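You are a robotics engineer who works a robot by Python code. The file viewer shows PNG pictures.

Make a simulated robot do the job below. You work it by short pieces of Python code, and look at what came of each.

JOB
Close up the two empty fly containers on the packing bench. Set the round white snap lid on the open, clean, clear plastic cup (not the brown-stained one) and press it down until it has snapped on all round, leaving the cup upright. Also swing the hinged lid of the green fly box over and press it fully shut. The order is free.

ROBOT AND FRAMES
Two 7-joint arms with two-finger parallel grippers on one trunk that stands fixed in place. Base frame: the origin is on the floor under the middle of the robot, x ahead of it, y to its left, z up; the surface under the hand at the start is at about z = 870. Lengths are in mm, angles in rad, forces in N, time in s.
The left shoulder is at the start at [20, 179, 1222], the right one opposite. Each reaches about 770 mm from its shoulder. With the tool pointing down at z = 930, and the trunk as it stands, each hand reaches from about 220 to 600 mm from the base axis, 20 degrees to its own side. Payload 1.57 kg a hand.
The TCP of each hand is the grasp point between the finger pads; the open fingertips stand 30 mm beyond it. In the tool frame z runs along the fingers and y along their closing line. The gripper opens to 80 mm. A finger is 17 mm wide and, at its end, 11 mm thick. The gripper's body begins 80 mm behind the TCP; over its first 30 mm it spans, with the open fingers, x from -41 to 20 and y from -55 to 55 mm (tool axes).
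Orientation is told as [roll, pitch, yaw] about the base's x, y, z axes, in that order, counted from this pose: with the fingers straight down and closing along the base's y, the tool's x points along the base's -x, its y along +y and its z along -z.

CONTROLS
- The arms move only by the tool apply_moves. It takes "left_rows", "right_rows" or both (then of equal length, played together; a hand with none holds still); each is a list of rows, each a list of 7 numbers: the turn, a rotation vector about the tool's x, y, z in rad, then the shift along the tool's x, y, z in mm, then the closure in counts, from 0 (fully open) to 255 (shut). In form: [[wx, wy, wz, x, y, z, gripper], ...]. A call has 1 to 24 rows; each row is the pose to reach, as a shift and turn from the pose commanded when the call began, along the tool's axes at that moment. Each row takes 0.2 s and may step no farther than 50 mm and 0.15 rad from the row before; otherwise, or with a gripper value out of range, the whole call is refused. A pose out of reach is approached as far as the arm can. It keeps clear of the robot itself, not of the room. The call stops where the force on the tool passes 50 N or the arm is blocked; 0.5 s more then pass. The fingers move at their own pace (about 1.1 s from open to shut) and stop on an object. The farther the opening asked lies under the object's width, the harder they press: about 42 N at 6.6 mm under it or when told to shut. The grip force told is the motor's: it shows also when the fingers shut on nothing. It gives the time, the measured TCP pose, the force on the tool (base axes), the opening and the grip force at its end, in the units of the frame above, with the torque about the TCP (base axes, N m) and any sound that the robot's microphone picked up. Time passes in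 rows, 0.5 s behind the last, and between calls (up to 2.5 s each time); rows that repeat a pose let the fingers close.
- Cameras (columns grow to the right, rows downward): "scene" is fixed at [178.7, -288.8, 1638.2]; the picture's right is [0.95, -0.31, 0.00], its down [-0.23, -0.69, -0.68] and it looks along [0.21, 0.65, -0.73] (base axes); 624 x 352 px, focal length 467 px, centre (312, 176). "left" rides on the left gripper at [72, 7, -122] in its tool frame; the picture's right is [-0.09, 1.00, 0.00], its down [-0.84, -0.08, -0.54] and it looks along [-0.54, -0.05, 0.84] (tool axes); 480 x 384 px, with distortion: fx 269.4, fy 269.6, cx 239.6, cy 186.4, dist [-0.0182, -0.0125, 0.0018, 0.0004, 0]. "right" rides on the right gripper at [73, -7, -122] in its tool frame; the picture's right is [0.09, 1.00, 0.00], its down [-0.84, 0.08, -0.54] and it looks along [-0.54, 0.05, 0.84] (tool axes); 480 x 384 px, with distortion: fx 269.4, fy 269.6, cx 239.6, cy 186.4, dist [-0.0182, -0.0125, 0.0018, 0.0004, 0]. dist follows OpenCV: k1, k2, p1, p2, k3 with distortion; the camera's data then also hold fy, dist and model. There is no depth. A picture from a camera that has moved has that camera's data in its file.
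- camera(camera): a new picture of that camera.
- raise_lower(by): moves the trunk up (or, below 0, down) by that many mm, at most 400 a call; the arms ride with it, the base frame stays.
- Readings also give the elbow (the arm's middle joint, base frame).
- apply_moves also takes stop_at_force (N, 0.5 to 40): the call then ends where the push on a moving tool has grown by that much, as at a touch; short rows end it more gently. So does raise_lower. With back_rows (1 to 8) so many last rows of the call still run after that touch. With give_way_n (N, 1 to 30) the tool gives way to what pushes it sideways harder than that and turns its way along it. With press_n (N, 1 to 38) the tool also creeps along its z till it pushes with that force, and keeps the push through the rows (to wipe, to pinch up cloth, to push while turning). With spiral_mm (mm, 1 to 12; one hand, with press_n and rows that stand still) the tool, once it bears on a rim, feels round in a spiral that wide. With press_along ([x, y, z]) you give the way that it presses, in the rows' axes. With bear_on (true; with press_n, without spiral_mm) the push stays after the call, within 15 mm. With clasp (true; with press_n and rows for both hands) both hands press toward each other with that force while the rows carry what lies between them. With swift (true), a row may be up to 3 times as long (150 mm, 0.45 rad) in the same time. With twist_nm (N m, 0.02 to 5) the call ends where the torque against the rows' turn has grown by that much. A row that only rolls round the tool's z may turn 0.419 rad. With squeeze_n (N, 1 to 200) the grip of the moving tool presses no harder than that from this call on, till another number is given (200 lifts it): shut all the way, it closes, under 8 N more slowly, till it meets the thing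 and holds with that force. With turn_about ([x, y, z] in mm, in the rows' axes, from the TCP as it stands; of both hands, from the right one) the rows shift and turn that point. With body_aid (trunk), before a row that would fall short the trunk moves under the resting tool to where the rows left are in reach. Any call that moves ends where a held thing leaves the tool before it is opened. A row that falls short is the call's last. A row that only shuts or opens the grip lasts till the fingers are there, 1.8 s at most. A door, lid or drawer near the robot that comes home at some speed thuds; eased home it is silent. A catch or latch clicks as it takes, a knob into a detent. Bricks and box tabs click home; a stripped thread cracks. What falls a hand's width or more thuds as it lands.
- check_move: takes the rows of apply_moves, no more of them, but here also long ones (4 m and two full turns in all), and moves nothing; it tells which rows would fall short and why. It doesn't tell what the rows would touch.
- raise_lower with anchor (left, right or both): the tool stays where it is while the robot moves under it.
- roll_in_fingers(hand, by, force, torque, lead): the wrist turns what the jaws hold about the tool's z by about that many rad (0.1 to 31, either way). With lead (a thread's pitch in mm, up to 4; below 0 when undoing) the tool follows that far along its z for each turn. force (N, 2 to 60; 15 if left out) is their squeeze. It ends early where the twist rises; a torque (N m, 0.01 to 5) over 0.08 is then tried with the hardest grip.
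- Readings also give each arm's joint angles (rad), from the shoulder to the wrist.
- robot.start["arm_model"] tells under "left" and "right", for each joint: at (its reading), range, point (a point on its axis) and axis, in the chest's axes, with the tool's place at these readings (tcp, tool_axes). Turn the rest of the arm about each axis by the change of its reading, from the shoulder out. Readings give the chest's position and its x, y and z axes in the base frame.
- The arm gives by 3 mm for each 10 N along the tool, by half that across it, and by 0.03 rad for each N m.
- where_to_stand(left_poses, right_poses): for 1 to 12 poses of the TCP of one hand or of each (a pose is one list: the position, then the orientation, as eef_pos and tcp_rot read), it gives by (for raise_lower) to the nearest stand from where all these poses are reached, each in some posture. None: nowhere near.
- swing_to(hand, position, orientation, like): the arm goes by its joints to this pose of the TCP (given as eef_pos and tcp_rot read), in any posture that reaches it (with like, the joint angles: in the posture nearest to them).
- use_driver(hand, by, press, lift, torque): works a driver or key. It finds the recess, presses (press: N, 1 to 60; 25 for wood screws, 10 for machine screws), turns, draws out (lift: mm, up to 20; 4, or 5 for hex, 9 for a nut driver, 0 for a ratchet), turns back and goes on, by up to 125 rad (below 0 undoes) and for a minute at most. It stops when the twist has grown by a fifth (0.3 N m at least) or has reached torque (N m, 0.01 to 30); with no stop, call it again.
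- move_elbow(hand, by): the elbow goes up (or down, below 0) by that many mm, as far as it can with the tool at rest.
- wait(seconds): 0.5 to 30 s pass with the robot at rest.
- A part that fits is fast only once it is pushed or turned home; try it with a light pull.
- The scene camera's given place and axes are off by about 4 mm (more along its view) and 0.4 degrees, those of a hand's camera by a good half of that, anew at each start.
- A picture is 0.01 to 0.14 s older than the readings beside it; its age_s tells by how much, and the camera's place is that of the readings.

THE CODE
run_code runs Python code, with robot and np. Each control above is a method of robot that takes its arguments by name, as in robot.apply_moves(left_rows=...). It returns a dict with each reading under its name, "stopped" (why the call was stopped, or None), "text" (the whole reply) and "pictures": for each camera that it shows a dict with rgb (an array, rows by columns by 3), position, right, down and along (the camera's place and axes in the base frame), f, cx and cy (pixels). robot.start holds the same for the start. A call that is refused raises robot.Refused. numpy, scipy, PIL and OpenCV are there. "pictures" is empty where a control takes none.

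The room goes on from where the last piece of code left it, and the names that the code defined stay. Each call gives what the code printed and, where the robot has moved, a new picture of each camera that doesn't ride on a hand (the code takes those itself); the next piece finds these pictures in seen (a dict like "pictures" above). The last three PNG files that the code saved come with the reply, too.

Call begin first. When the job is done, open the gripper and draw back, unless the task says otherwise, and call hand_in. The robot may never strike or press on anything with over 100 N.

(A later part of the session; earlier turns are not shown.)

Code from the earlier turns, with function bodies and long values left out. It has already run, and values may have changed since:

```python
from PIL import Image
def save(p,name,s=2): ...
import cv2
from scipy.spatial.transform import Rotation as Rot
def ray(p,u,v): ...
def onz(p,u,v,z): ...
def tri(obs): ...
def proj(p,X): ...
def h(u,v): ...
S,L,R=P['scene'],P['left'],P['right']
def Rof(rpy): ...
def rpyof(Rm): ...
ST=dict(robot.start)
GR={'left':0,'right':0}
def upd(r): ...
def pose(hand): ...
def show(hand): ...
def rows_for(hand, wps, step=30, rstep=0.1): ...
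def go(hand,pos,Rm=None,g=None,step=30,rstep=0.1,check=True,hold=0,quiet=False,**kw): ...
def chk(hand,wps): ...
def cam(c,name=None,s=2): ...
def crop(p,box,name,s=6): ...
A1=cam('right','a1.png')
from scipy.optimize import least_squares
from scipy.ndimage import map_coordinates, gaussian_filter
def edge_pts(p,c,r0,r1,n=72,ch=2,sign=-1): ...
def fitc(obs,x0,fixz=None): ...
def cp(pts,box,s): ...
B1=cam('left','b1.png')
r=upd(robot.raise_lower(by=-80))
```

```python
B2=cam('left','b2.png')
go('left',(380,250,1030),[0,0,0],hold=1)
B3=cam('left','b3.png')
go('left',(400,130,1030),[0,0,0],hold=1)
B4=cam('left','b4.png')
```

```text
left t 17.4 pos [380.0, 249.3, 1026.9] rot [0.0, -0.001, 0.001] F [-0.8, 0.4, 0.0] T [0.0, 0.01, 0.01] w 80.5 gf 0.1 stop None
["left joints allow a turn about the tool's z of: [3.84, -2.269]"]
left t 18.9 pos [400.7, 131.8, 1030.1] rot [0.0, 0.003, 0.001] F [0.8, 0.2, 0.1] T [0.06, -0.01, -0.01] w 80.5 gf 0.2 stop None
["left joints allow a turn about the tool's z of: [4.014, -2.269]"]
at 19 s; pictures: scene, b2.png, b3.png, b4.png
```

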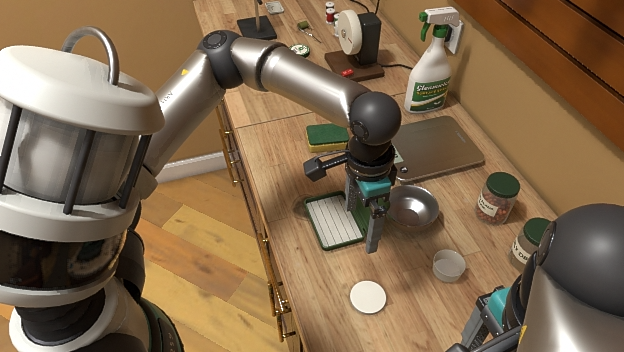

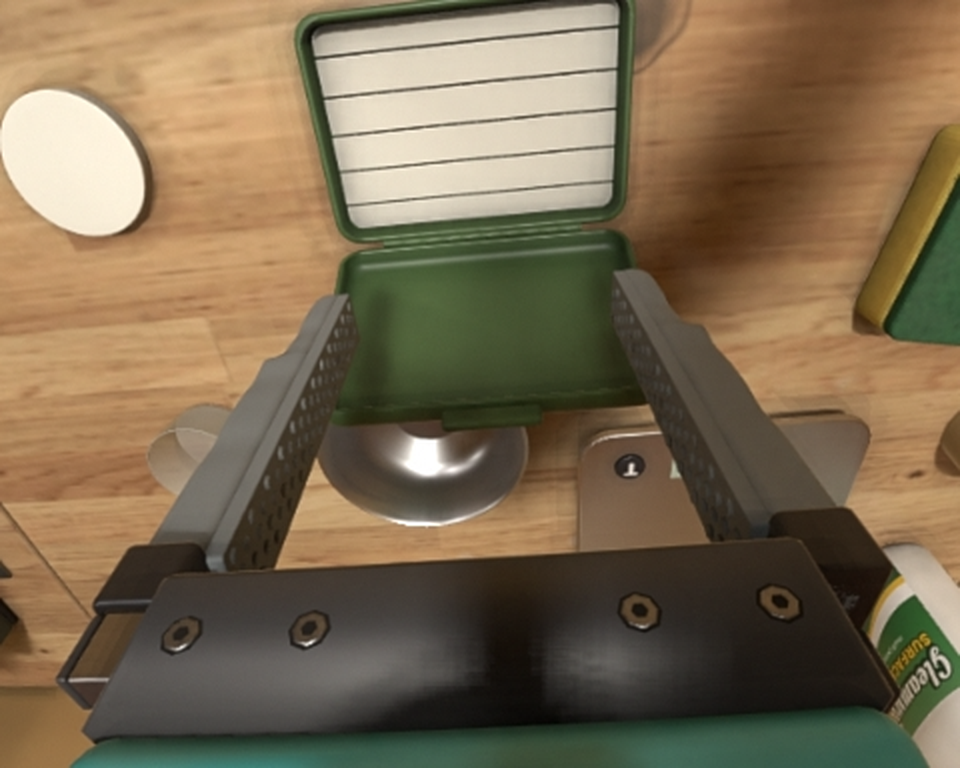

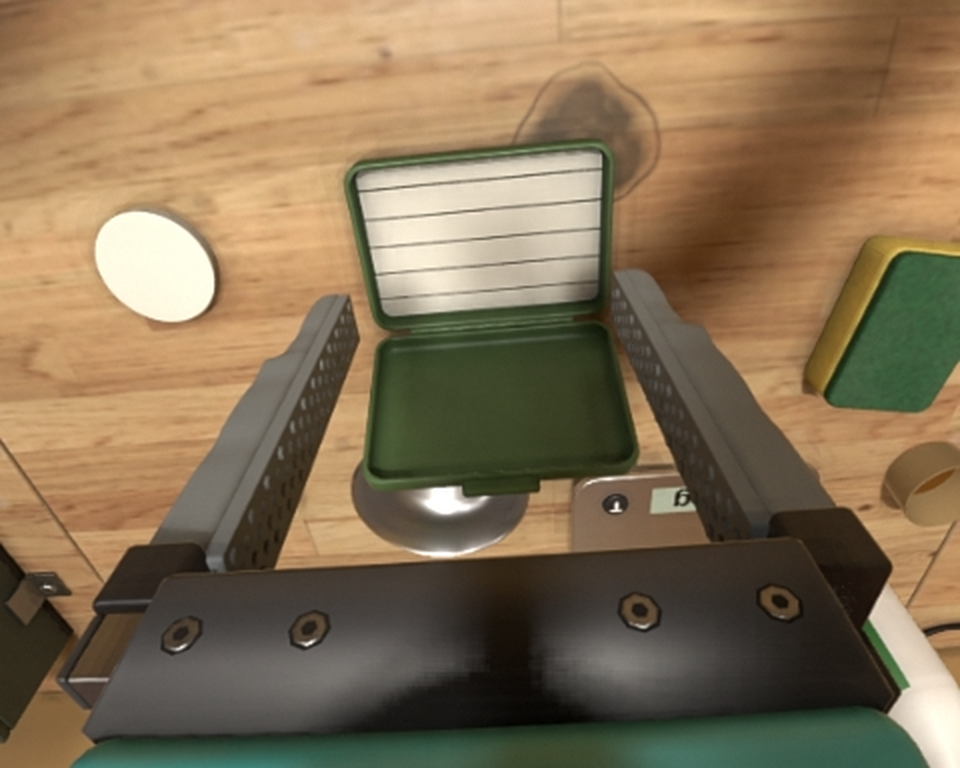

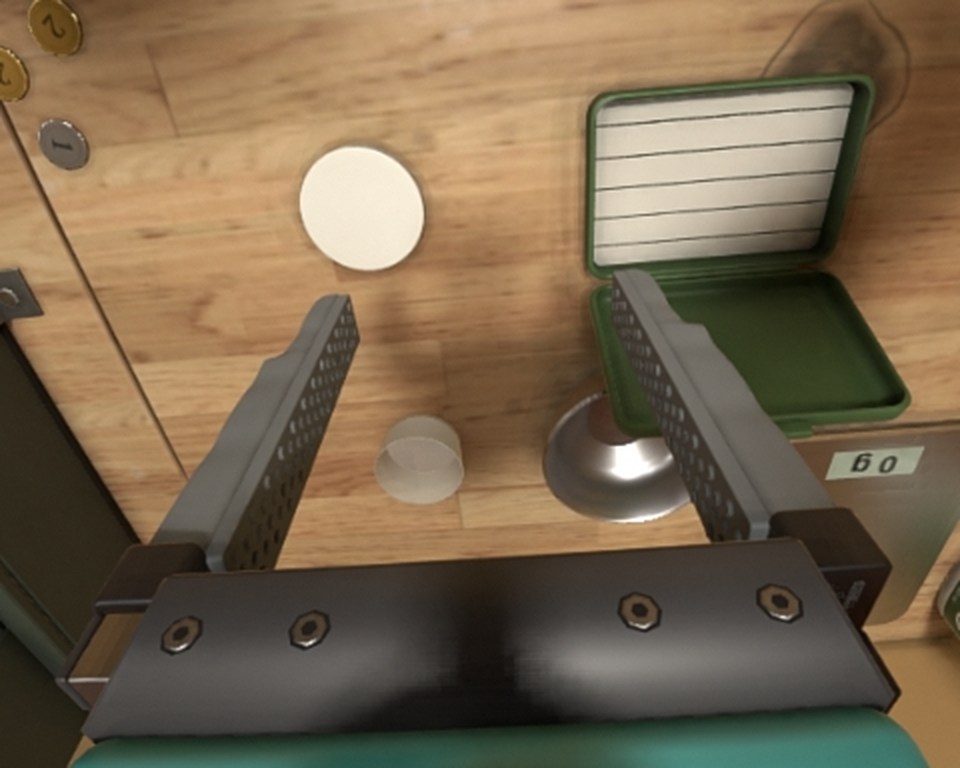

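```python
print('tab -y',tri([(B1,*h(453,323)),(B2,*h(443,428)),(B3,*h(464,495)),(A1,*h(830,495))]))
print('tab +y',tri([(B1,*h(524,319)),(B2,*h(541,423)),(B3,*h(539,490)),(B4,*h(813,434)),(A1,*h(909,501))]))
print('hinge -y',tri([(B1,*h(405,198)),(B2,*h(383,244)),(B3,*h(409,331))]))
print('hinge +y',tri([(B1,*h(560,184)),(B2,*h(585,226)),(B3,*h(576,319))]))
print('lidcorner -y',tri([(B1,*h(362,318)),(B3,*h(367,478)),(B4,*h(620,431))]))
print('lidcorner +y',tri([(B3,*h(634,467)),(B4,*h(906,411)),(L,*h(374,268))]))
print('front -y',tri([(B1,*h(344,25)),(B2,*h(300,22)),(B3,*h(349,168)),(B4,*h(592,100))]))
print('front +y',tri([(B3,*h(609,143)),(B4,*h(872,79)),(L,*h(364,69))]))
print('bowl far',tri([(B1,*h(437,437)),(B2,*h(427,526)),(B3,*h(443,555))]))
e4=edge_pts(B4,h(362,208),24,38); e3=edge_pts(B3,h(156,266),22,38); e1b=edge_pts(B1,h(160,133),22,38)
for p,e in((B4,e4),(B3,e3),(B1,e1b)): print(fitc([(p,e)],[400,70,875,30],875))
print(fitc([(B4,e4),(B3,e3),(B1,e1b)],[400,70,875,30]))
crop(B2,(0,30,100,130),'lidside.png',9)
```

```text
tab -y (array([486.76, 233.23, 970.99]), array([0.42, 0.42, 1.26, 0.71]))
tab +y (array([485.04, 267.65, 974.  ]), array([0.83, 0.31, 0.38, 0.23, 1.05]))
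hinge -y (array([447.02, 205.45, 883.79]), array([1.08, 0.76, 1.04]))
hinge +y (array([446.38, 296.53, 886.77]), array([1.05, 1.01, 0.39]))
lidcorner -y (array([484.49, 187.35, 961.57]), array([0.52, 1.41, 1.32]))
lidcorner +y (array([484.25, 312.58, 964.76]), array([0.52, 0.5 , 0.36]))
front -y (array([358.92, 188.07, 875.8 ]), array([0.56, 1.33, 0.61, 0.42]))
front +y (array([359.57, 314.4 , 878.38]), array([1.18, 0.7 , 0.71]))
bowl far (array([604.88, 205.1 , 910.28]), array([0.65, 0.62, 0.55]))
(array([400.73,  70.5 , 876.41,  31.74]), np.float64(0.08140883156025736))
(array([401.18,  70.89, 874.99,  31.77]), np.float64(0.12944266745019195))
(array([401.25,  71.08, 875.  ,  31.72]), np.float64(0.09119142450070493))
(array([401.27,  70.37, 874.08,  31.84]), np.float64(0.2117124148854061))
at 19 s; pictures: lidside.png
```

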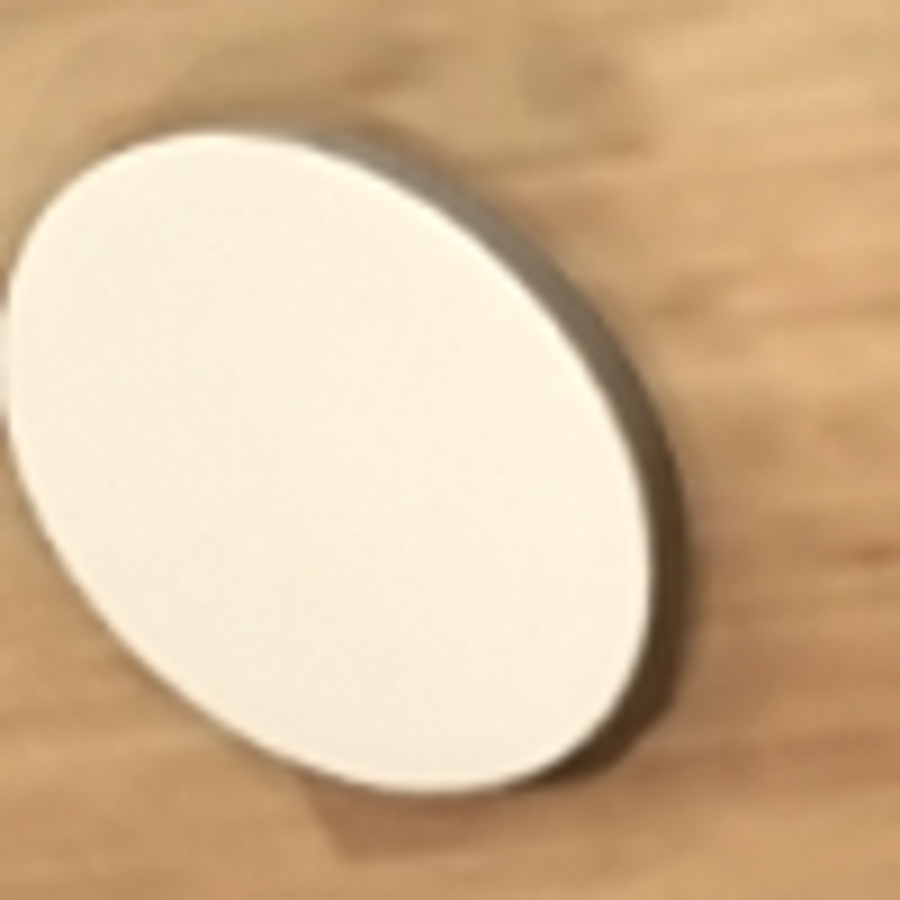

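```python
go('left',(420,250,1050),[0,0,0],g=255,hold=2)
go('left',(520,250,1050),[0,0,0],hold=1)
C0=cam('left','c0.png')
go('left',(520,250,975),[0,0,0],step=15,hold=1,stop_at_force=4)
C1=cam('left','c1.png')
```

```text
left t 20.5 pos [418.0, 251.3, 1053.3] rot [-0.002, 0.001, 0.001] F [-0.2, 0.9, -0.5] T [0.0, -0.02, 0.0] w 0.1 gf 31.0 stop None
["left joints allow a turn about the tool's z of: [3.665, -2.269]"]
left t 21.9 pos [519.2, 246.7, 1050.8] rot [0.002, -0.006, -0.008] F [-0.4, -0.5, -0.3] T [0.03, 0.01, 0.0] w 0.1 gf 31.3 stop None
["left joints allow a turn about the tool's z of: [3.316, -2.618]"]
left t 25.3 pos [521.3, 249.5, 974.6] rot [0.005, 0.004, 0.0] F [-0.3, 0.5, -0.8] T [-0.01, 0.02, 0.0] w 0.1 gf 30.8 stop None
["left joints allow a turn about the tool's z of: [3.316, -2.618]"]
at 25 s; pictures: scene, c0.png, c1.png
```

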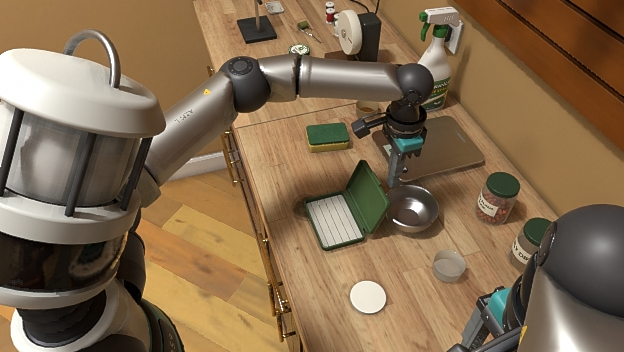

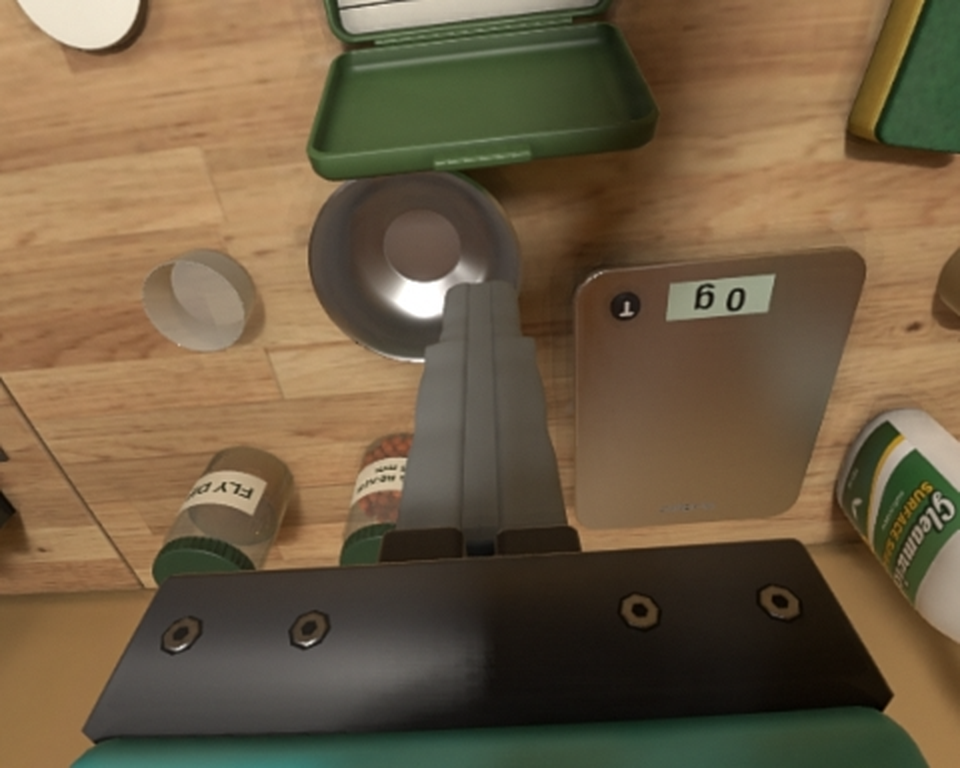

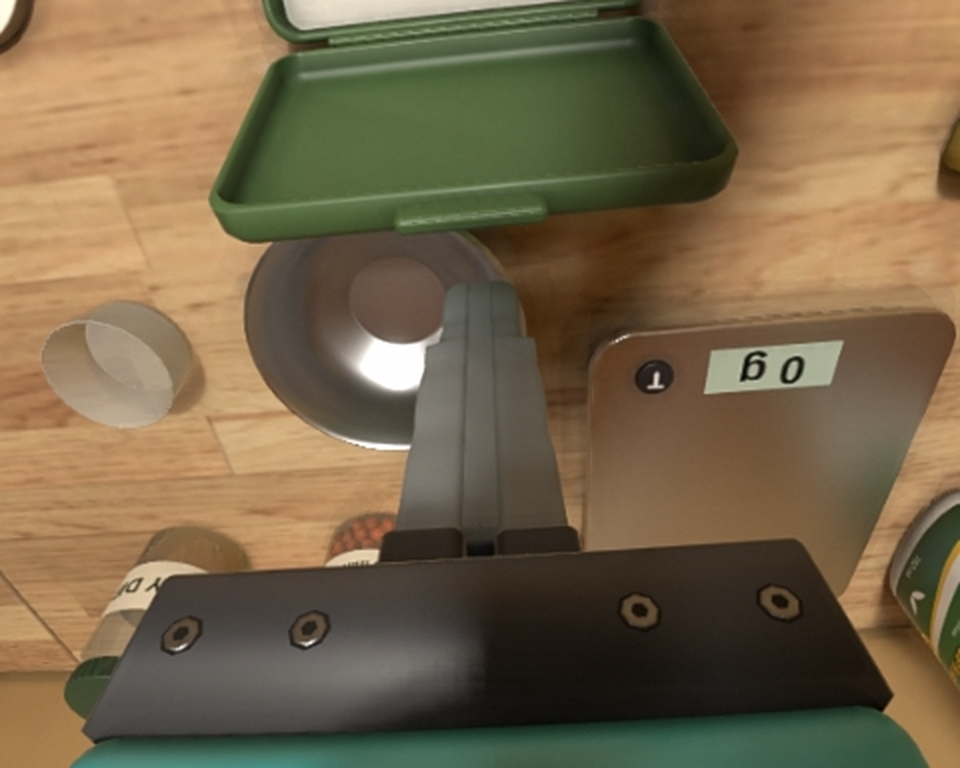

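```python
go('left',(478,250,977),[0,0,0],step=5,hold=1,stop_at_force=6)
C2=cam('left','c2.png')
```

```text
left t 27.5 pos [478.7, 250.7, 976.4] rot [-0.004, -0.004, -0.001] F [0.3, -0.9, -0.5] T [0.01, 0.0, 0.04] w 0.1 gf 31.7 stop None
["left joints allow a turn about the tool's z of: [3.491, -2.443]"]
at 28 s; pictures: scene, c2.png
```

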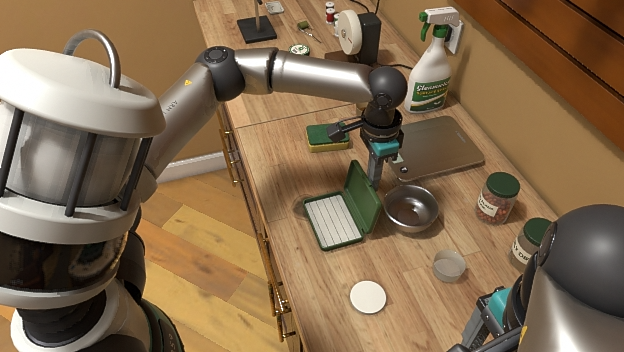

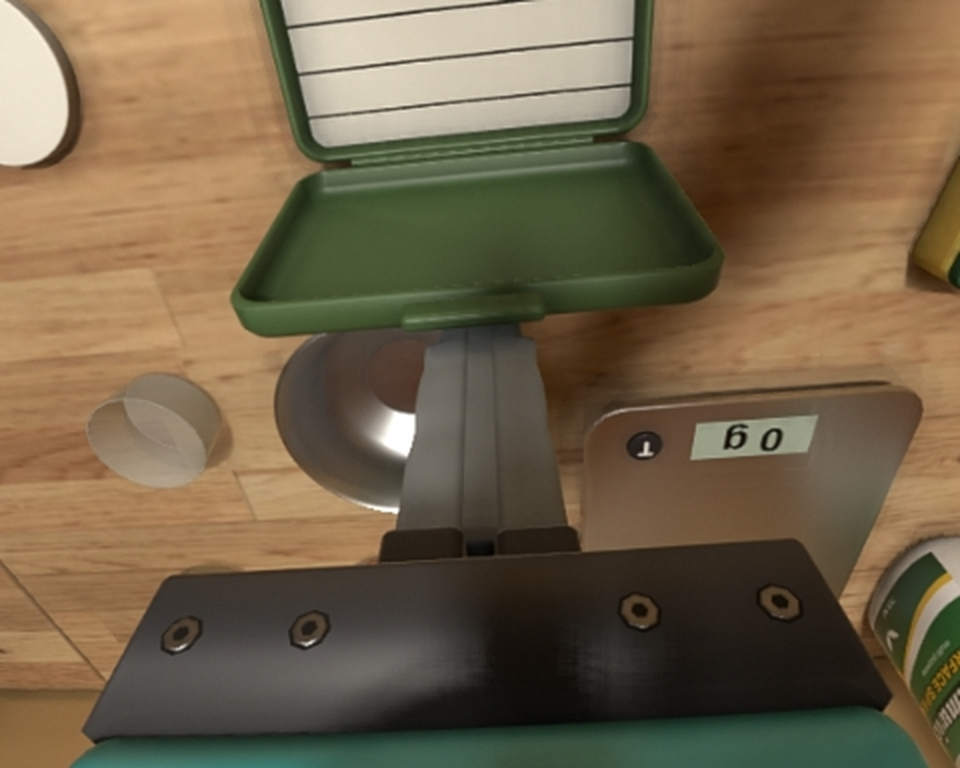

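```python
def arc(th,r=64,t=13):
    a=np.radians(th); return np.array([447-r*np.cos(a)+t*np.sin(a)+8,250.5,885+r*np.sin(a)+t*np.cos(a)+30])
def path(hand,wps,step=5,rstep=0.1,hold=0,**kw):
    rows=rows_for(hand,wps,step,rstep); rows+=[rows[-1]]*hold
    assert len(rows)<=24,len(rows)
    GR[hand]=wps[-1][2]
    r=upd(robot.apply_moves(**{hand+'_rows':rows},**kw)); show(hand)
    print([l for l in r['text'].split('\n') if not l.startswith(('left_','right_','time','trunk','chest'))])
    return r
D=Rof([0,0,0])
path('left',[(arc(t),D,255) for t in (90,80,70,60)],step=4,hold=1,stop_at_force=6)
C3=cam('left','c3.png')
```

```text
left t 30.3 pos [433.0, 250.4, 975.9] rot [-0.003, 0.002, -0.001] F [-0.4, -1.1, -0.3] T [0.01, 0.01, 0.02] w 0.1 gf 31.1 stop None
["left joints allow a turn about the tool's z of: [3.665, -2.269]"]
at 30 s; pictures: scene, c3.png
```

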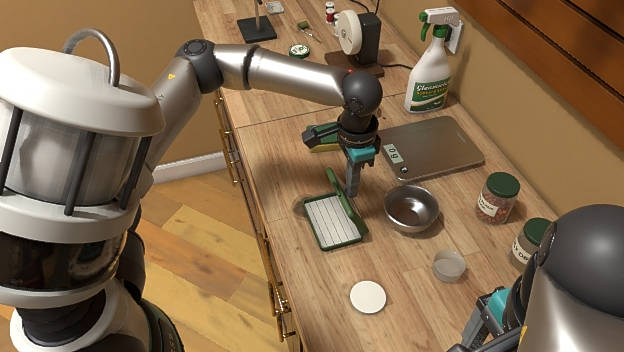

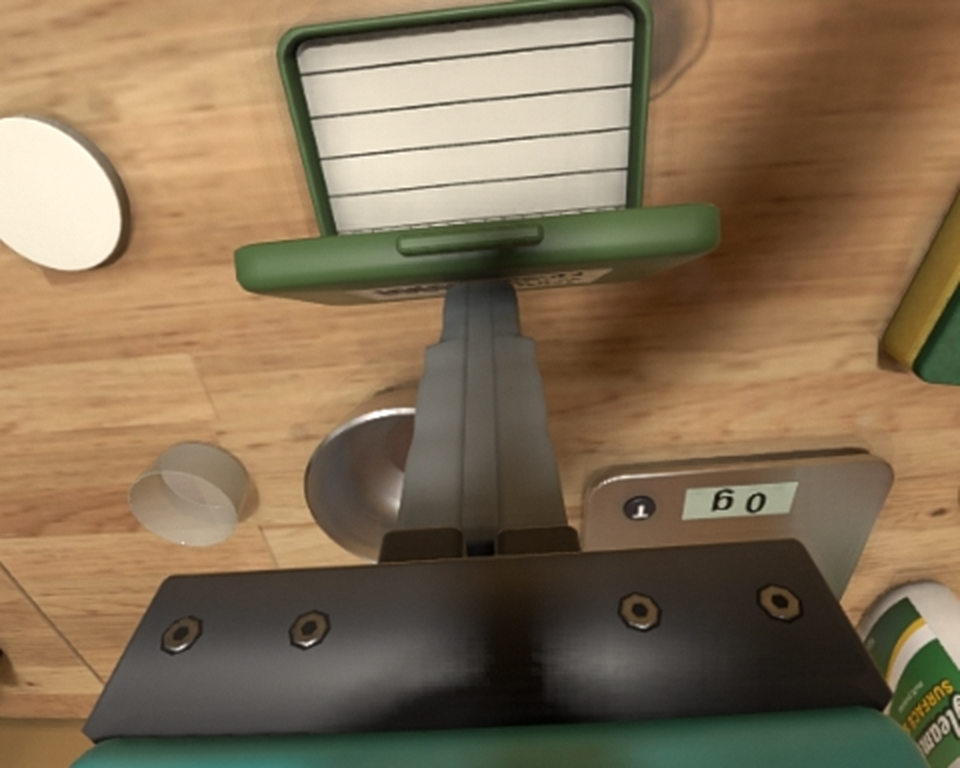

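```python
path('left',[(arc(t,r),D,255) for t,r in ((50,66),(40,68),(30,71),(20,74),(12,77))],step=5,hold=1,stop_at_force=5)
C4=cam('left','c4.png')
```

```text
left t 33.7 pos [381.9, 249.1, 944.9] rot [0.005, -0.001, 0.002] F [-1.0, 0.5, -0.5] T [0.03, -0.01, 0.01] w 0.1 gf 31.2 stop None
["left joints allow a turn about the tool's z of: [3.84, -2.094]"]
at 34 s; pictures: scene, c4.png
```

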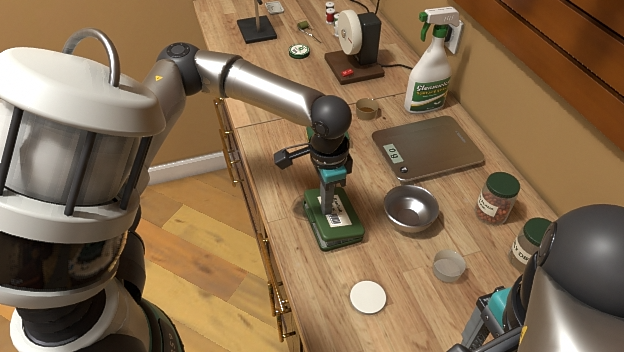

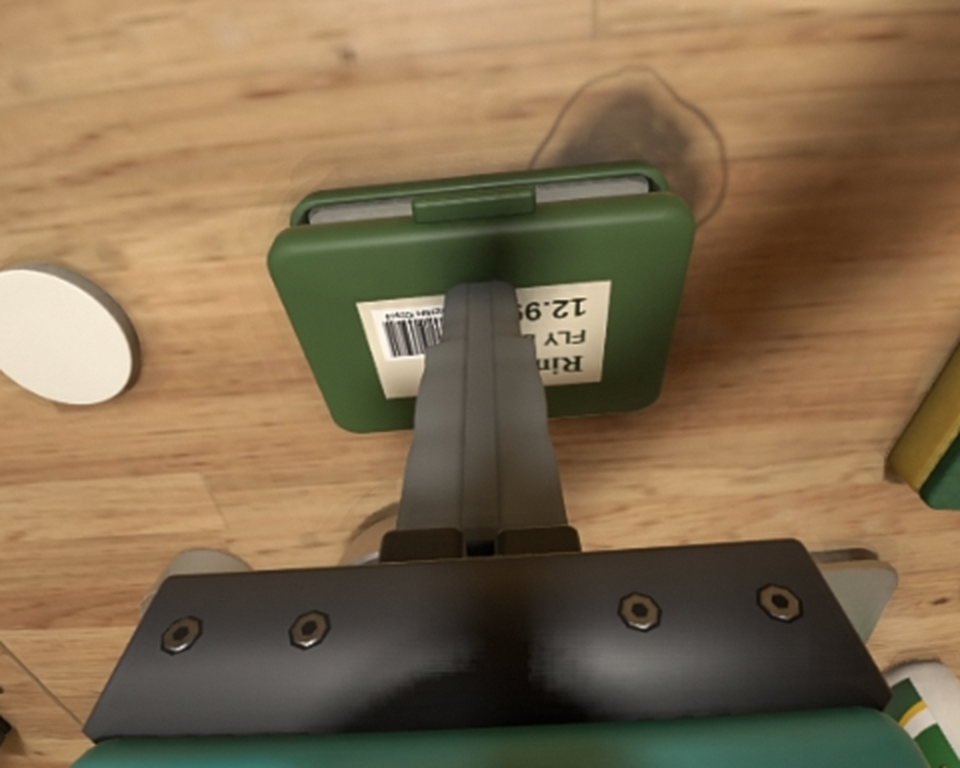

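```python
path('left',[((375,250.5,942),D,255),((373,250.5,918),D,255)],step=2,hold=0,stop_at_force=12)
r=upd(robot.wait(seconds=0.5)); show('left')
C5=cam('left','c5.png')
```

```text
left t 37.3 pos [375.1, 251.9, 930.0] rot [0.0, -0.004, 0.003] F [-0.5, 0.9, 1.8] T [0.0, -0.01, -0.03] w 0.1 gf 31.0 stop stopped in row 16 (left hand): the force on the tool changed by as much as was asked; the commanded pose now lies on the row's line, as far along as the tool got
["left joints allow a turn about the tool's z of: [3.84, -2.094]", 'heard: click', "stopped in row 16 (left hand): the force on the tool changed by as much as was asked; the commanded pose now lies on the row's line, as far along as the tool got"]
left t 37.9 pos [375.1, 251.9, 930.0] rot [0.0, -0.004, 0.003] F [0.5, -0.5, 0.4] T [0.03, -0.02, -0.04] w 0.1 gf 31.4 stop None
at 38 s; pictures: scene, c5.png
```

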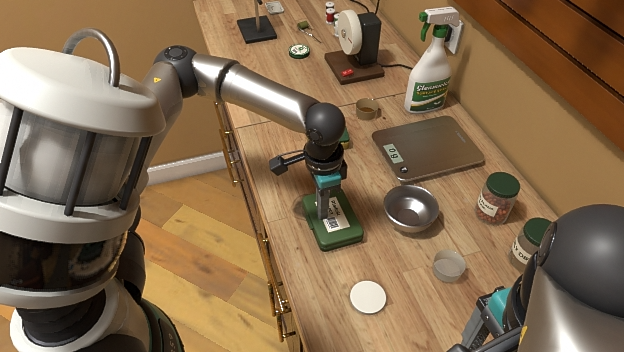

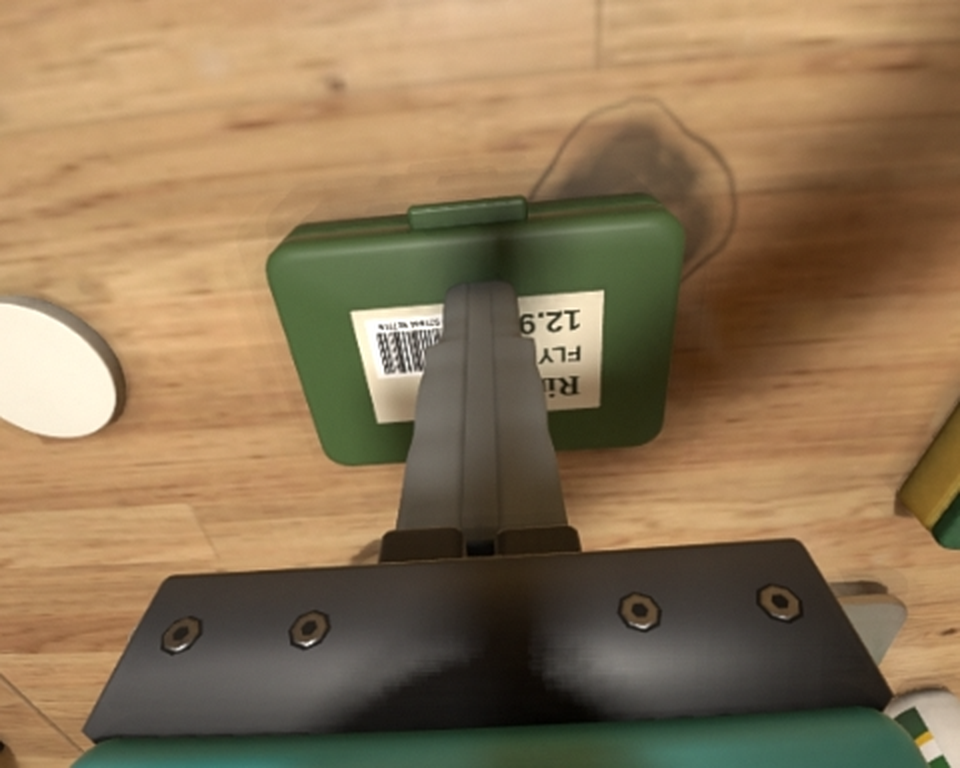

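```python
r=path('left',[((374,251,930),D,255)]*5,step=2,press_n=20)
print(r['left_eef_pos'],r['left_force'])
go('left',(374,251,965),D,step=10,hold=1)
go('left',(330,251,965),D,step=20,hold=1)
C6=cam('left','c6.png')
```

```text
left t 39.0 pos [375.2, 251.8, 929.7] rot [-0.004, -0.003, 0.004] F [-2.0, 2.4, 18.6] T [0.1, 0.0, 0.02] w 0.1 gf 31.0 stop None
["left joints allow a turn about the tool's z of: [3.84, -2.094]"]
[375.2, 251.8, 929.7] [-2.0, 2.4, 18.6]
left t 40.3 pos [374.4, 250.8, 955.5] rot [0.002, 0.006, -0.003] F [-0.3, 0.6, -0.9] T [0.01, 0.01, 0.0] w 0.1 gf 31.1 stop None
["left joints allow a turn about the tool's z of: [3.84, -2.094]"]
left t 41.6 pos [329.8, 249.4, 964.4] rot [0.002, 0.002, -0.003] F [-0.2, 0.6, 0.1] T [-0.02, 0.02, -0.01] w 0.1 gf 31.2 stop None
["left joints allow a turn about the tool's z of: [3.84, -2.094]"]
at 42 s; pictures: scene, c6.png
```

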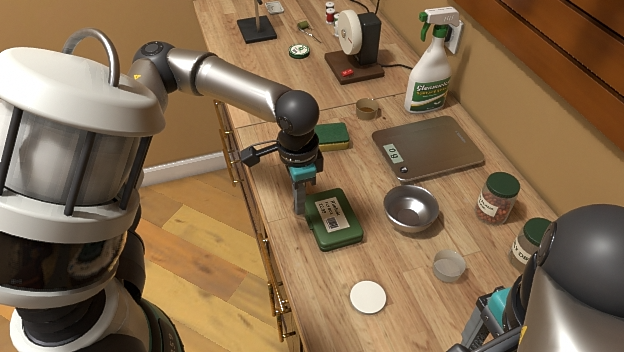

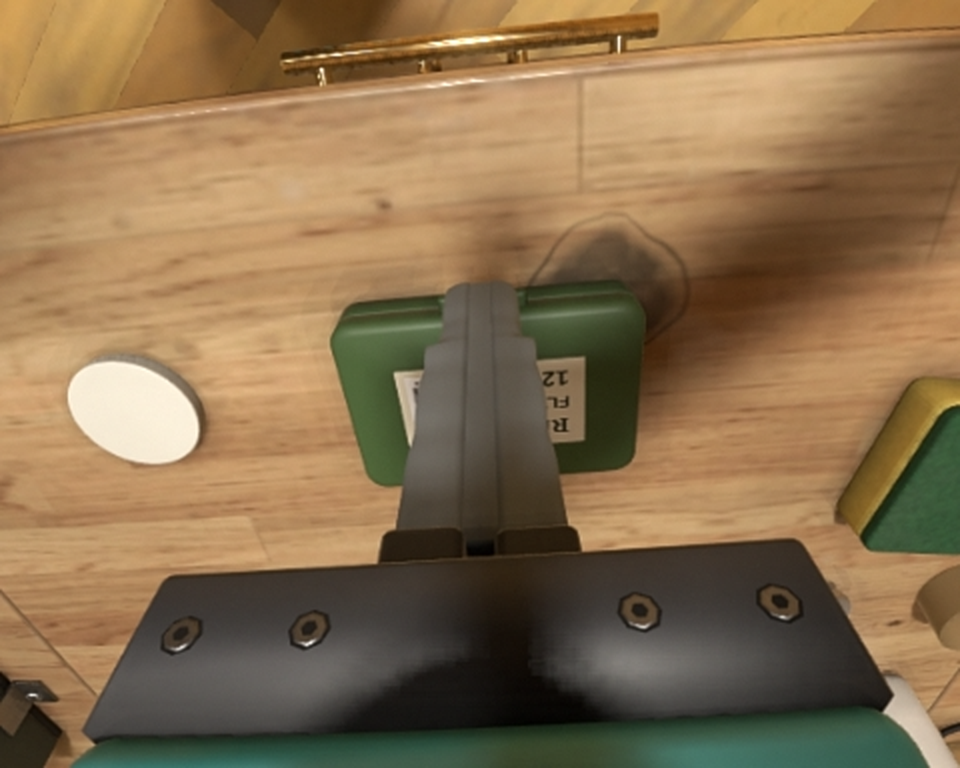

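```python
go('left',(380,120,990),D,g=0,hold=1)
for pit in (0,-0.06,-0.12,-0.18):
    Rm=Rof([0,pit,0])
    print(pit,chk('left',[((400,70,960),Rm,0),((400,70,900),Rm,0),((400,70,950),Rm,0),((562,77,950),Rm,0),((562,77,920),Rm,0)]))
V=[]
def snap(name=None):
    r=upd(robot.wait(seconds=0.5)); p=cam('left',name); p['tcp']=pose('left'); V.append(p); return p
go('left',(400,70,945),D,hold=1); snap('v0.png')
go('left',(400,70,960),[0,0,-1.2],hold=1,rstep=0.14); snap('v1.png')
go('left',(400,70,960),[0,0,-2.4],hold=1,rstep=0.14); snap('v2.png')
```

```text
left t 43.1 pos [380.0, 120.3, 991.4] rot [-0.004, 0.003, -0.002] F [0.5, 0.3, 0.2] T [-0.03, -0.02, -0.02] w 79.7 gf 0.1 stop None
["left joints allow a turn about the tool's z of: [4.189, -1.92]"]
0 every row is in reach
-0.06 every row is in reach
-0.12 every row is in reach
-0.18 every row is in reach
left t 44.3 pos [400.5, 69.7, 946.9] rot [0.003, 0.0, 0.007] F [0.0, -0.3, 0.4] T [0.0, -0.01, -0.01] w 79.7 gf 0.0 stop None
["left joints allow a turn about the tool's z of: [4.189, -1.745]"]
left t 46.9 pos [400.6, 71.6, 957.7] rot [0.0, 0.001, -1.2] F [-0.6, 0.2, 0.2] T [-0.05, 0.02, -0.02] w 79.7 gf 0.0 stop None
["left joints allow a turn about the tool's z of: [2.967, -2.967]"]
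left t 49.6 pos [400.1, 70.5, 960.4] rot [-0.001, -0.001, -2.402] F [0.0, -0.5, 0.3] T [-0.01, 0.02, -0.03] w 79.7 gf 0.1 stop None
["left joints allow a turn about the tool's z of: [1.745, -4.189]"]
at 50 s; pictures: scene, v0.png, v1.png, v2.png
```

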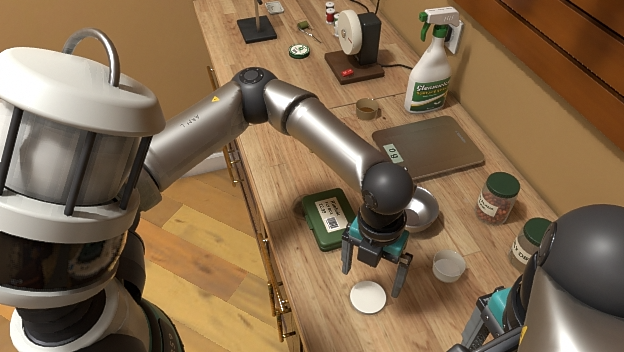

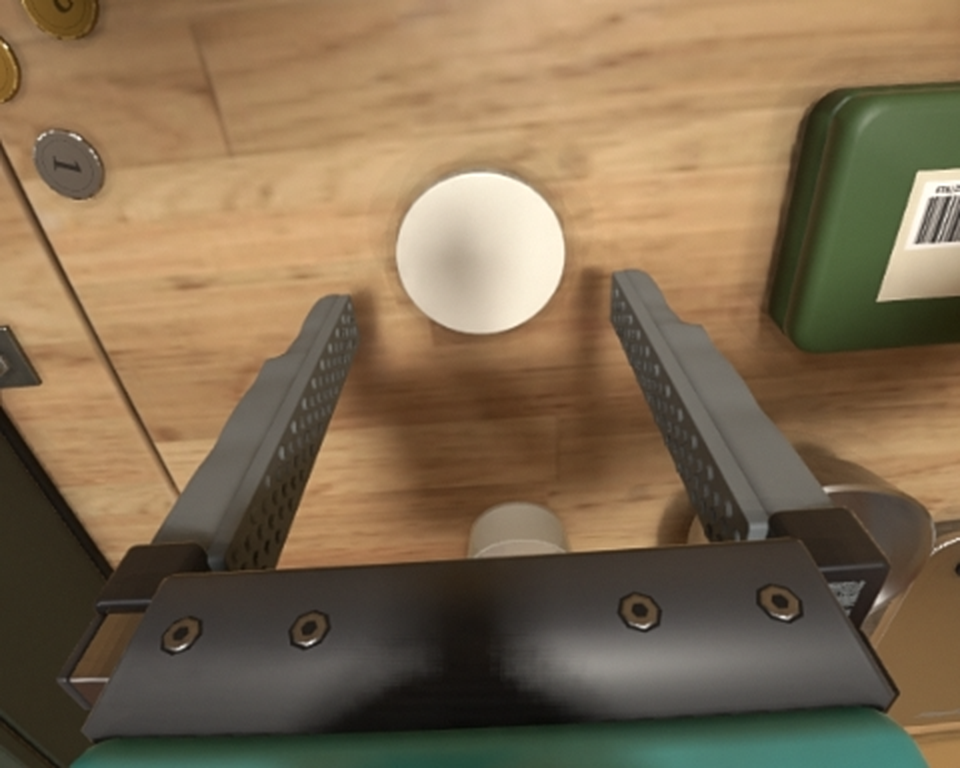

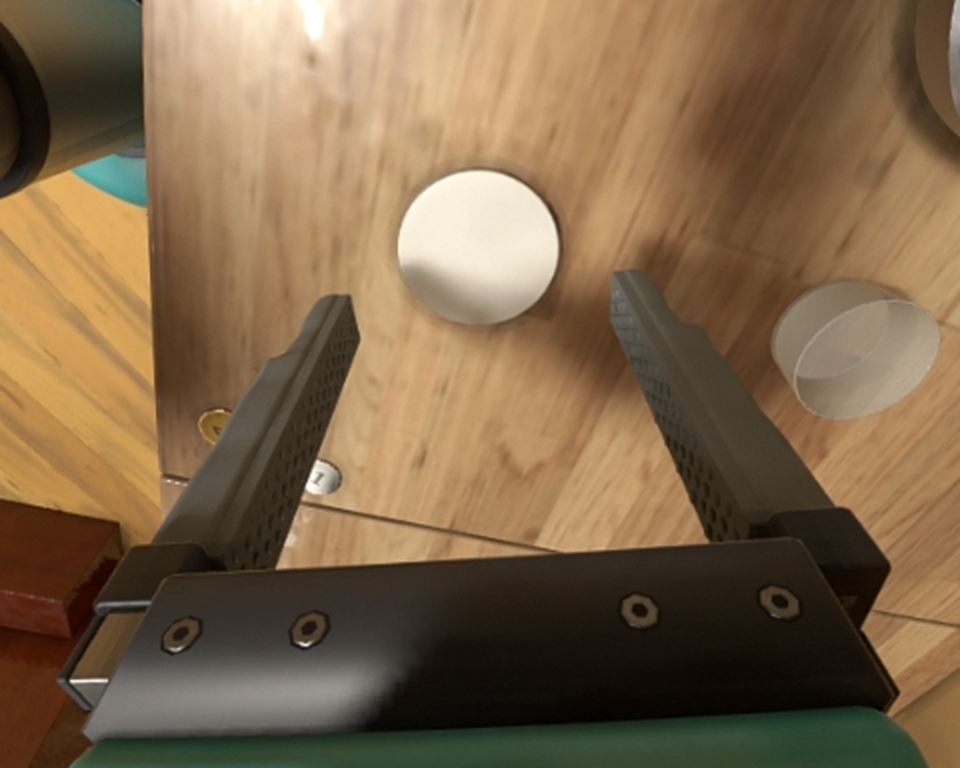

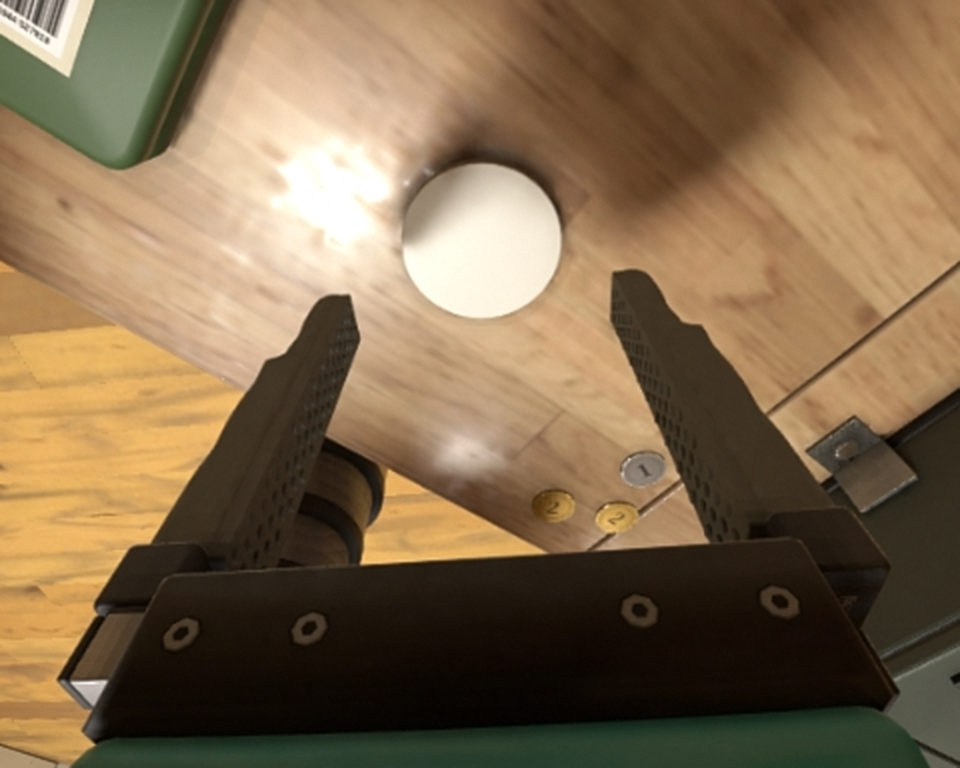

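```python
go('left',(480,75,965),[0,0,-1.2],hold=1,rstep=0.14)
go('left',(556,77,960),[0,0,-1.2],hold=1,step=20); snap('v3.png'); print(ST['left_joint angles'],ST['chest position'])
go('left',(556,77,960),[0,0,0],hold=1,rstep=0.14); snap('v4.png'); print(ST['left_joint angles'],ST['chest position'])
go('left',(556,77,960),[0,0,1.2],hold=1,rstep=0.14); snap('v5.png'); print(ST['left_joint angles'],ST['chest position'])
```

```text
left t 52.6 pos [478.9, 75.3, 964.6] rot [0.001, 0.001, -1.202] F [0.2, 0.8, -0.4] T [0.01, -0.01, -0.02] w 79.7 gf 0.0 stop None
["left joints allow a turn about the tool's z of: [2.618, -3.316]"]
left t 53.8 pos [556.2, 77.3, 958.5] rot [0.0, 0.003, -1.206] F [-0.6, 0.6, -0.7] T [0.0, 0.0, 0.0] w 79.7 gf 0.0 stop None
["left joints allow a turn about the tool's z of: [2.269, -3.665]"]
[1.642, 0.138, -1.662, 0.684, 1.677, -1.576, -0.663] [0.5, -0.2, 1147.7]
left t 56.7 pos [554.9, 76.2, 962.1] rot [-0.001, 0.001, 0.007] F [0.1, -0.3, -0.4] T [0.0, 0.03, 0.05] w 79.7 gf 0.0 stop None
["left joints allow a turn about the tool's z of: [3.491, -2.443]"]
[1.653, 0.133, -1.677, 0.679, 1.698, -1.576, 0.548] [-1.5, -0.2, 1146.2]
left t 59.4 pos [555.8, 75.1, 959.7] rot [-0.001, -0.001, 1.2] F [-0.4, 0.2, -0.5] T [-0.02, 0.01, -0.02] w 79.7 gf 0.2 stop None
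["left joints allow a turn about the tool's z of: [4.712, -1.222]"]
[1.667, 0.136, -1.738, 0.689, 1.747, -1.546, 1.74] [0.8, 0.0, 1147.9]
at 60 s; pictures: scene, v3.png, v4.png, v5.png
```

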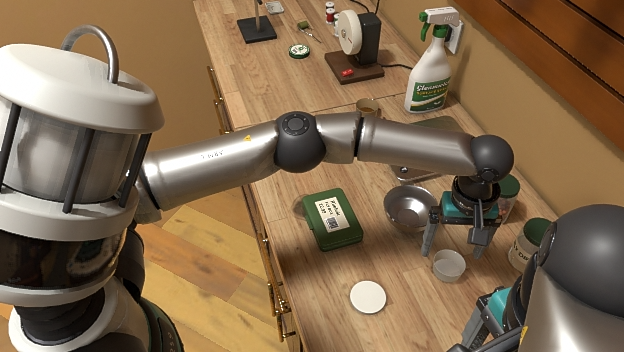

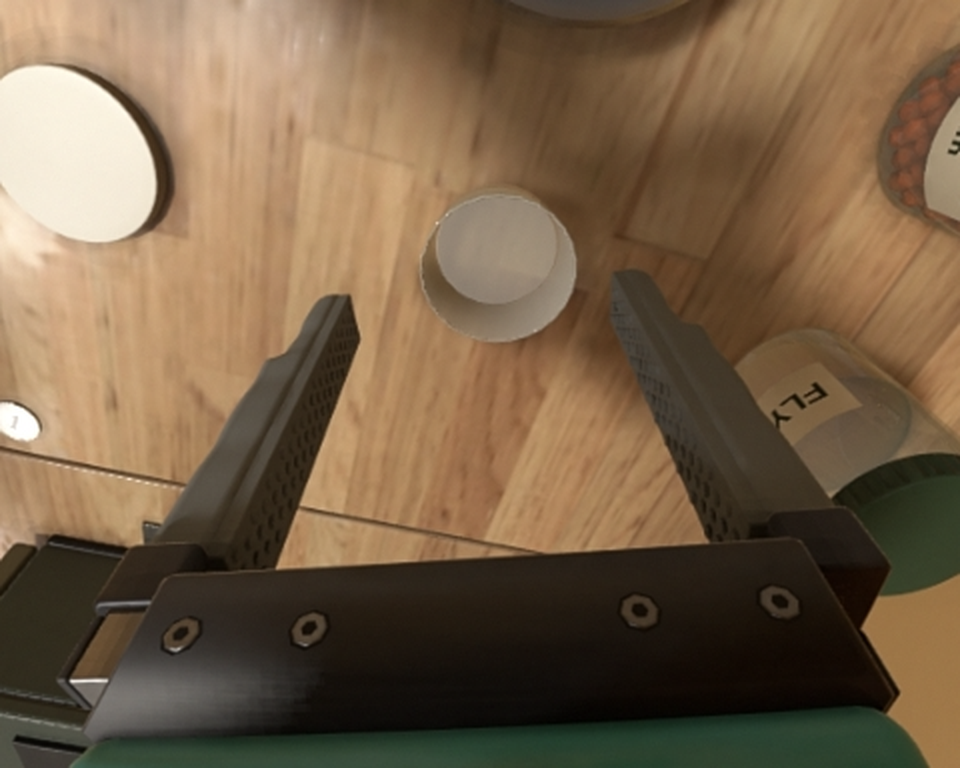

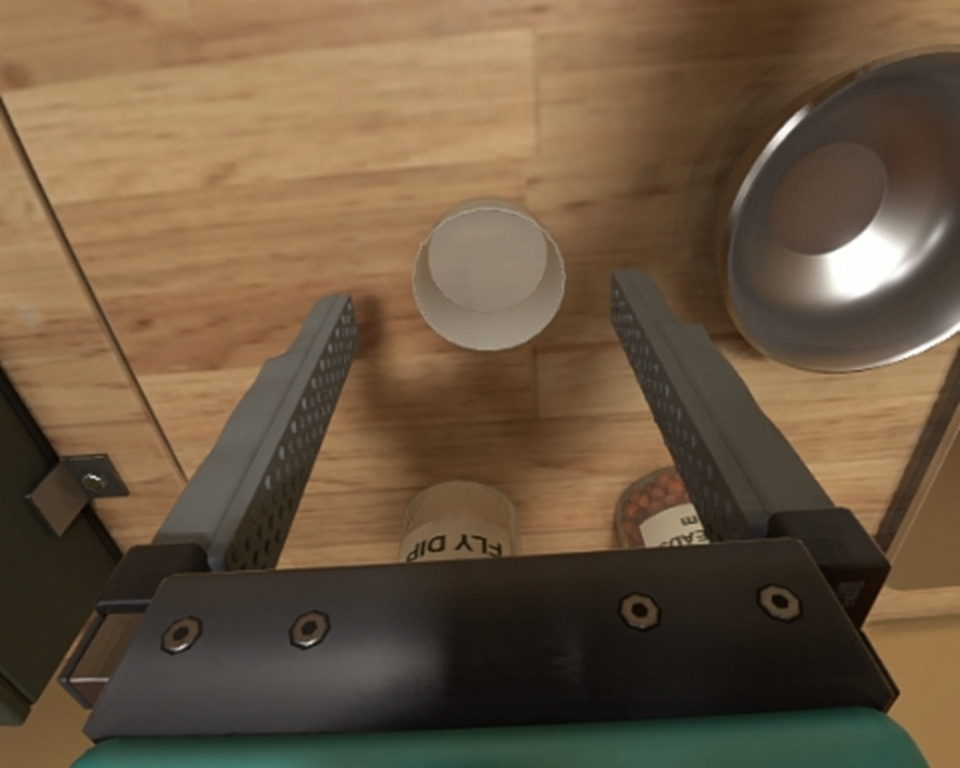

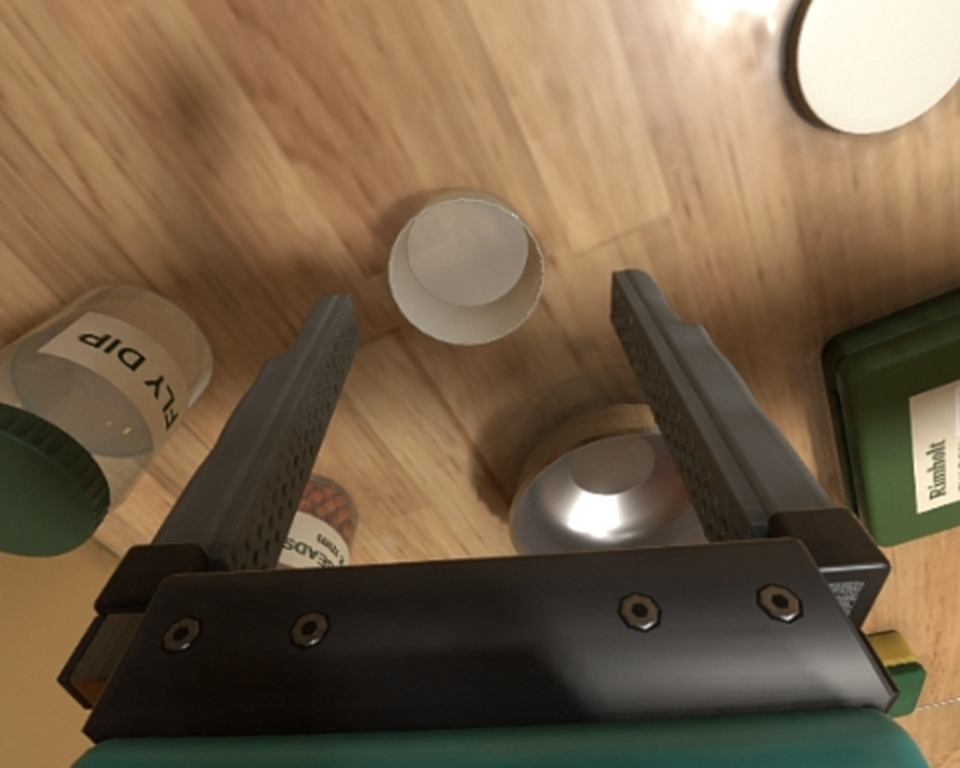

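```python
def circ(c,r,z,n=72):
    a=np.linspace(0,2*np.pi,n,endpoint=False); return np.stack([c[0]+r*np.cos(a),c[1]+r*np.sin(a),np.full(n,z)],1)
def refine(p,uv,w=3,mode='edge',ch=2):
    im=gaussian_filter(p['rgb'][...,ch].astype(float),0.5); c=uv.mean(0); out=[]
    H,W=im.shape
    for q in uv:
        if not(4<q[0]<W-5 and 4<q[1]<H-5): continue
        d=(q-c)/np.linalg.norm(q-c); s=np.arange(-w,w,0.05)
        f=lambda o: map_coordinates(im,[q[1]+(s+o)*d[1],q[0]+(s+o)*d[0]],order=3,mode='nearest')
        g=(f(-0.5)-f(0.5)) if mode=='edge' else 2*f(0)-f(-1.5)-f(1.5)
        out.append(q+s[np.argmax(g)]*d)
    return np.array(out)
def rays(p,uv):
    K=np.array([[p['f'],0,p['cx']],[0,p['fy'],p['cy']],[0,0,1]])
    xy=cv2.undistortPoints(np.array(uv,float)[:,None],K,np.array(p['dist']))[:,0]
    return np.c_[xy,np.ones(len(xy))]
def corr(p,x):
    C=np.stack([p['right'],p['down'],p['along']],1); q=dict(p)
    q['position']=np.array(p['position'])+C@x[:3]; C2=C@Rot.from_rotvec(x[3:6]).as_matrix()
    q['right'],q['down'],q['along']=C2.T; return q
def hit(p,rr,z):
    C=np.stack([p['right'],p['down'],p['along']],1); d=rr@C.T; o=np.array(p['position'])
    return o+d*((z-o[2])/d[:,2])[:,None]
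lidobs=[(p,refine(p,proj(p,circ((400.5,70),31.8,875)),4)) for p in (V[0],V[1],V[2],V[3],V[5],B1,B2,B3,B4,C6)]
cupobs=[(p,refine(p,proj(p,circ((561.5,77.5),28.2,898)),3,'ridge')) for p in (V[3],V[4],V[5],V[1],C1)]
def bundle(lidobs,cupobs):
    LO=[(p,rays(p,e)) for p,e in lidobs]; CO=[(p,rays(p,e)) for p,e in cupobs]
    def f(x):
        out=[x[:3]/2.5*1.0,x[3:6]/0.005*1.0]
        for obs,c in((LO,x[6:10]),(CO,x[10:14])):
            for p,rr in obs:
                X=hit(corr(p,x),rr,c[2]); out.append((np.hypot(X[:,0]-c[0],X[:,1]-c[1])-c[3]))
        return np.concatenate(out)
    s=least_squares(f,[0]*6+[400.5,70,875,31.8,561,77,898,28.2],loss='soft_l1',f_scale=0.3,x_scale=[1,1,1,.005,.005,.005]+[1]*8)
    return s
s=bundle(lidobs,cupobs); XC=s.x; print(XC[:3],XC[3:6]*1000,XC[6:10],XC[10:],np.median(abs(s.fun)))
for p,e in lidobs: print('lid',fitc([(corr(p,XC),e)],XC[6:10],XC[8]))
for p,e in cupobs: print('cup',fitc([(corr(p,XC),e)],XC[10:],XC[12]))
def overlay(p,sets,box,name,s=8):
    im=Image.fromarray(p['rgb']).crop(box); im=np.array(im.resize((im.width*s,im.height*s),Image.BICUBIC))
    for pts,col in sets:
        for u,v in pts: cv2.circle(im,(int(round((u-box[0]+.5)*s-.5)),int(round((v-box[1]+.5)*s-.5))),2,col,-1)
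    Image.fromarray(im).save(name)
overlay(V[4],[(cupobs[1][1],(255,0,0)),(proj(corr(V[4],XC),circ(XC[10:12],XC[13],XC[12],36)),(0,0,255))],(195,90,295,190),'o4.png')
overlay(V[1],[(cupobs[3][1],(255,0,0)),(proj(corr(V[1],XC),circ(XC[10:12],XC[13],XC[12],36)),(0,0,255))],(378,125,478,225),'o1.png')
```

```text
[-0.5  -0.59 -1.28] [ 0.52  1.69 -4.92] [400.6   70.35 875.55  31.7 ] [562.8   77.83 895.99  28.1 ] 0.3199978541890971
lid (array([401.25,  69.17, 875.32,  31.79]), np.float64(0.07065393030147249))
lid (array([400.89,  69.97, 875.55,  31.72]), np.float64(0.20517157443556333))
lid (array([400.31,  71.02, 875.72,  31.57]), np.float64(0.3182233017450152))
lid (array([400.65,  70.61, 876.02,  31.63]), np.float64(0.09467205410356419))
lid (array([400.49,  70.51, 874.14,  31.43]), np.float64(0.04516039666827929))
lid (array([400.8 ,  70.23, 875.56,  31.77]), np.float64(0.0905384158073881))
lid (array([399.35,  70.91, 875.55,  31.72]), np.float64(0.0897011487175024))
lid (array([400.82,  70.37, 875.49,  31.81]), np.float64(0.1372544997646613))
lid (array([399.73,  70.1 , 875.55,  31.77]), np.float64(0.07754129342903537))
lid (array([400.91,  70.59, 875.52,  31.76]), np.float64(0.1432500590729507))
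cup (array([563.22,  78.23, 895.99,  28.25]), np.float64(0.1819243150472318))
cup (array([562.6 ,  77.45, 895.74,  28.02]), np.float64(0.1259471688173161))
cup (array([562.58,  78.04, 895.99,  28.17]), np.float64(0.12904604945666054))
cup (array([ 562.9 ,   77.57, -165.36,   27.9 ]), np.float64(0.3165708455047137))
cup (array([562.85,  77.57, 896.41,  28.54]), np.float64(2.014886741991213))
at 60 s; pictures: o4.png, o1.png
```

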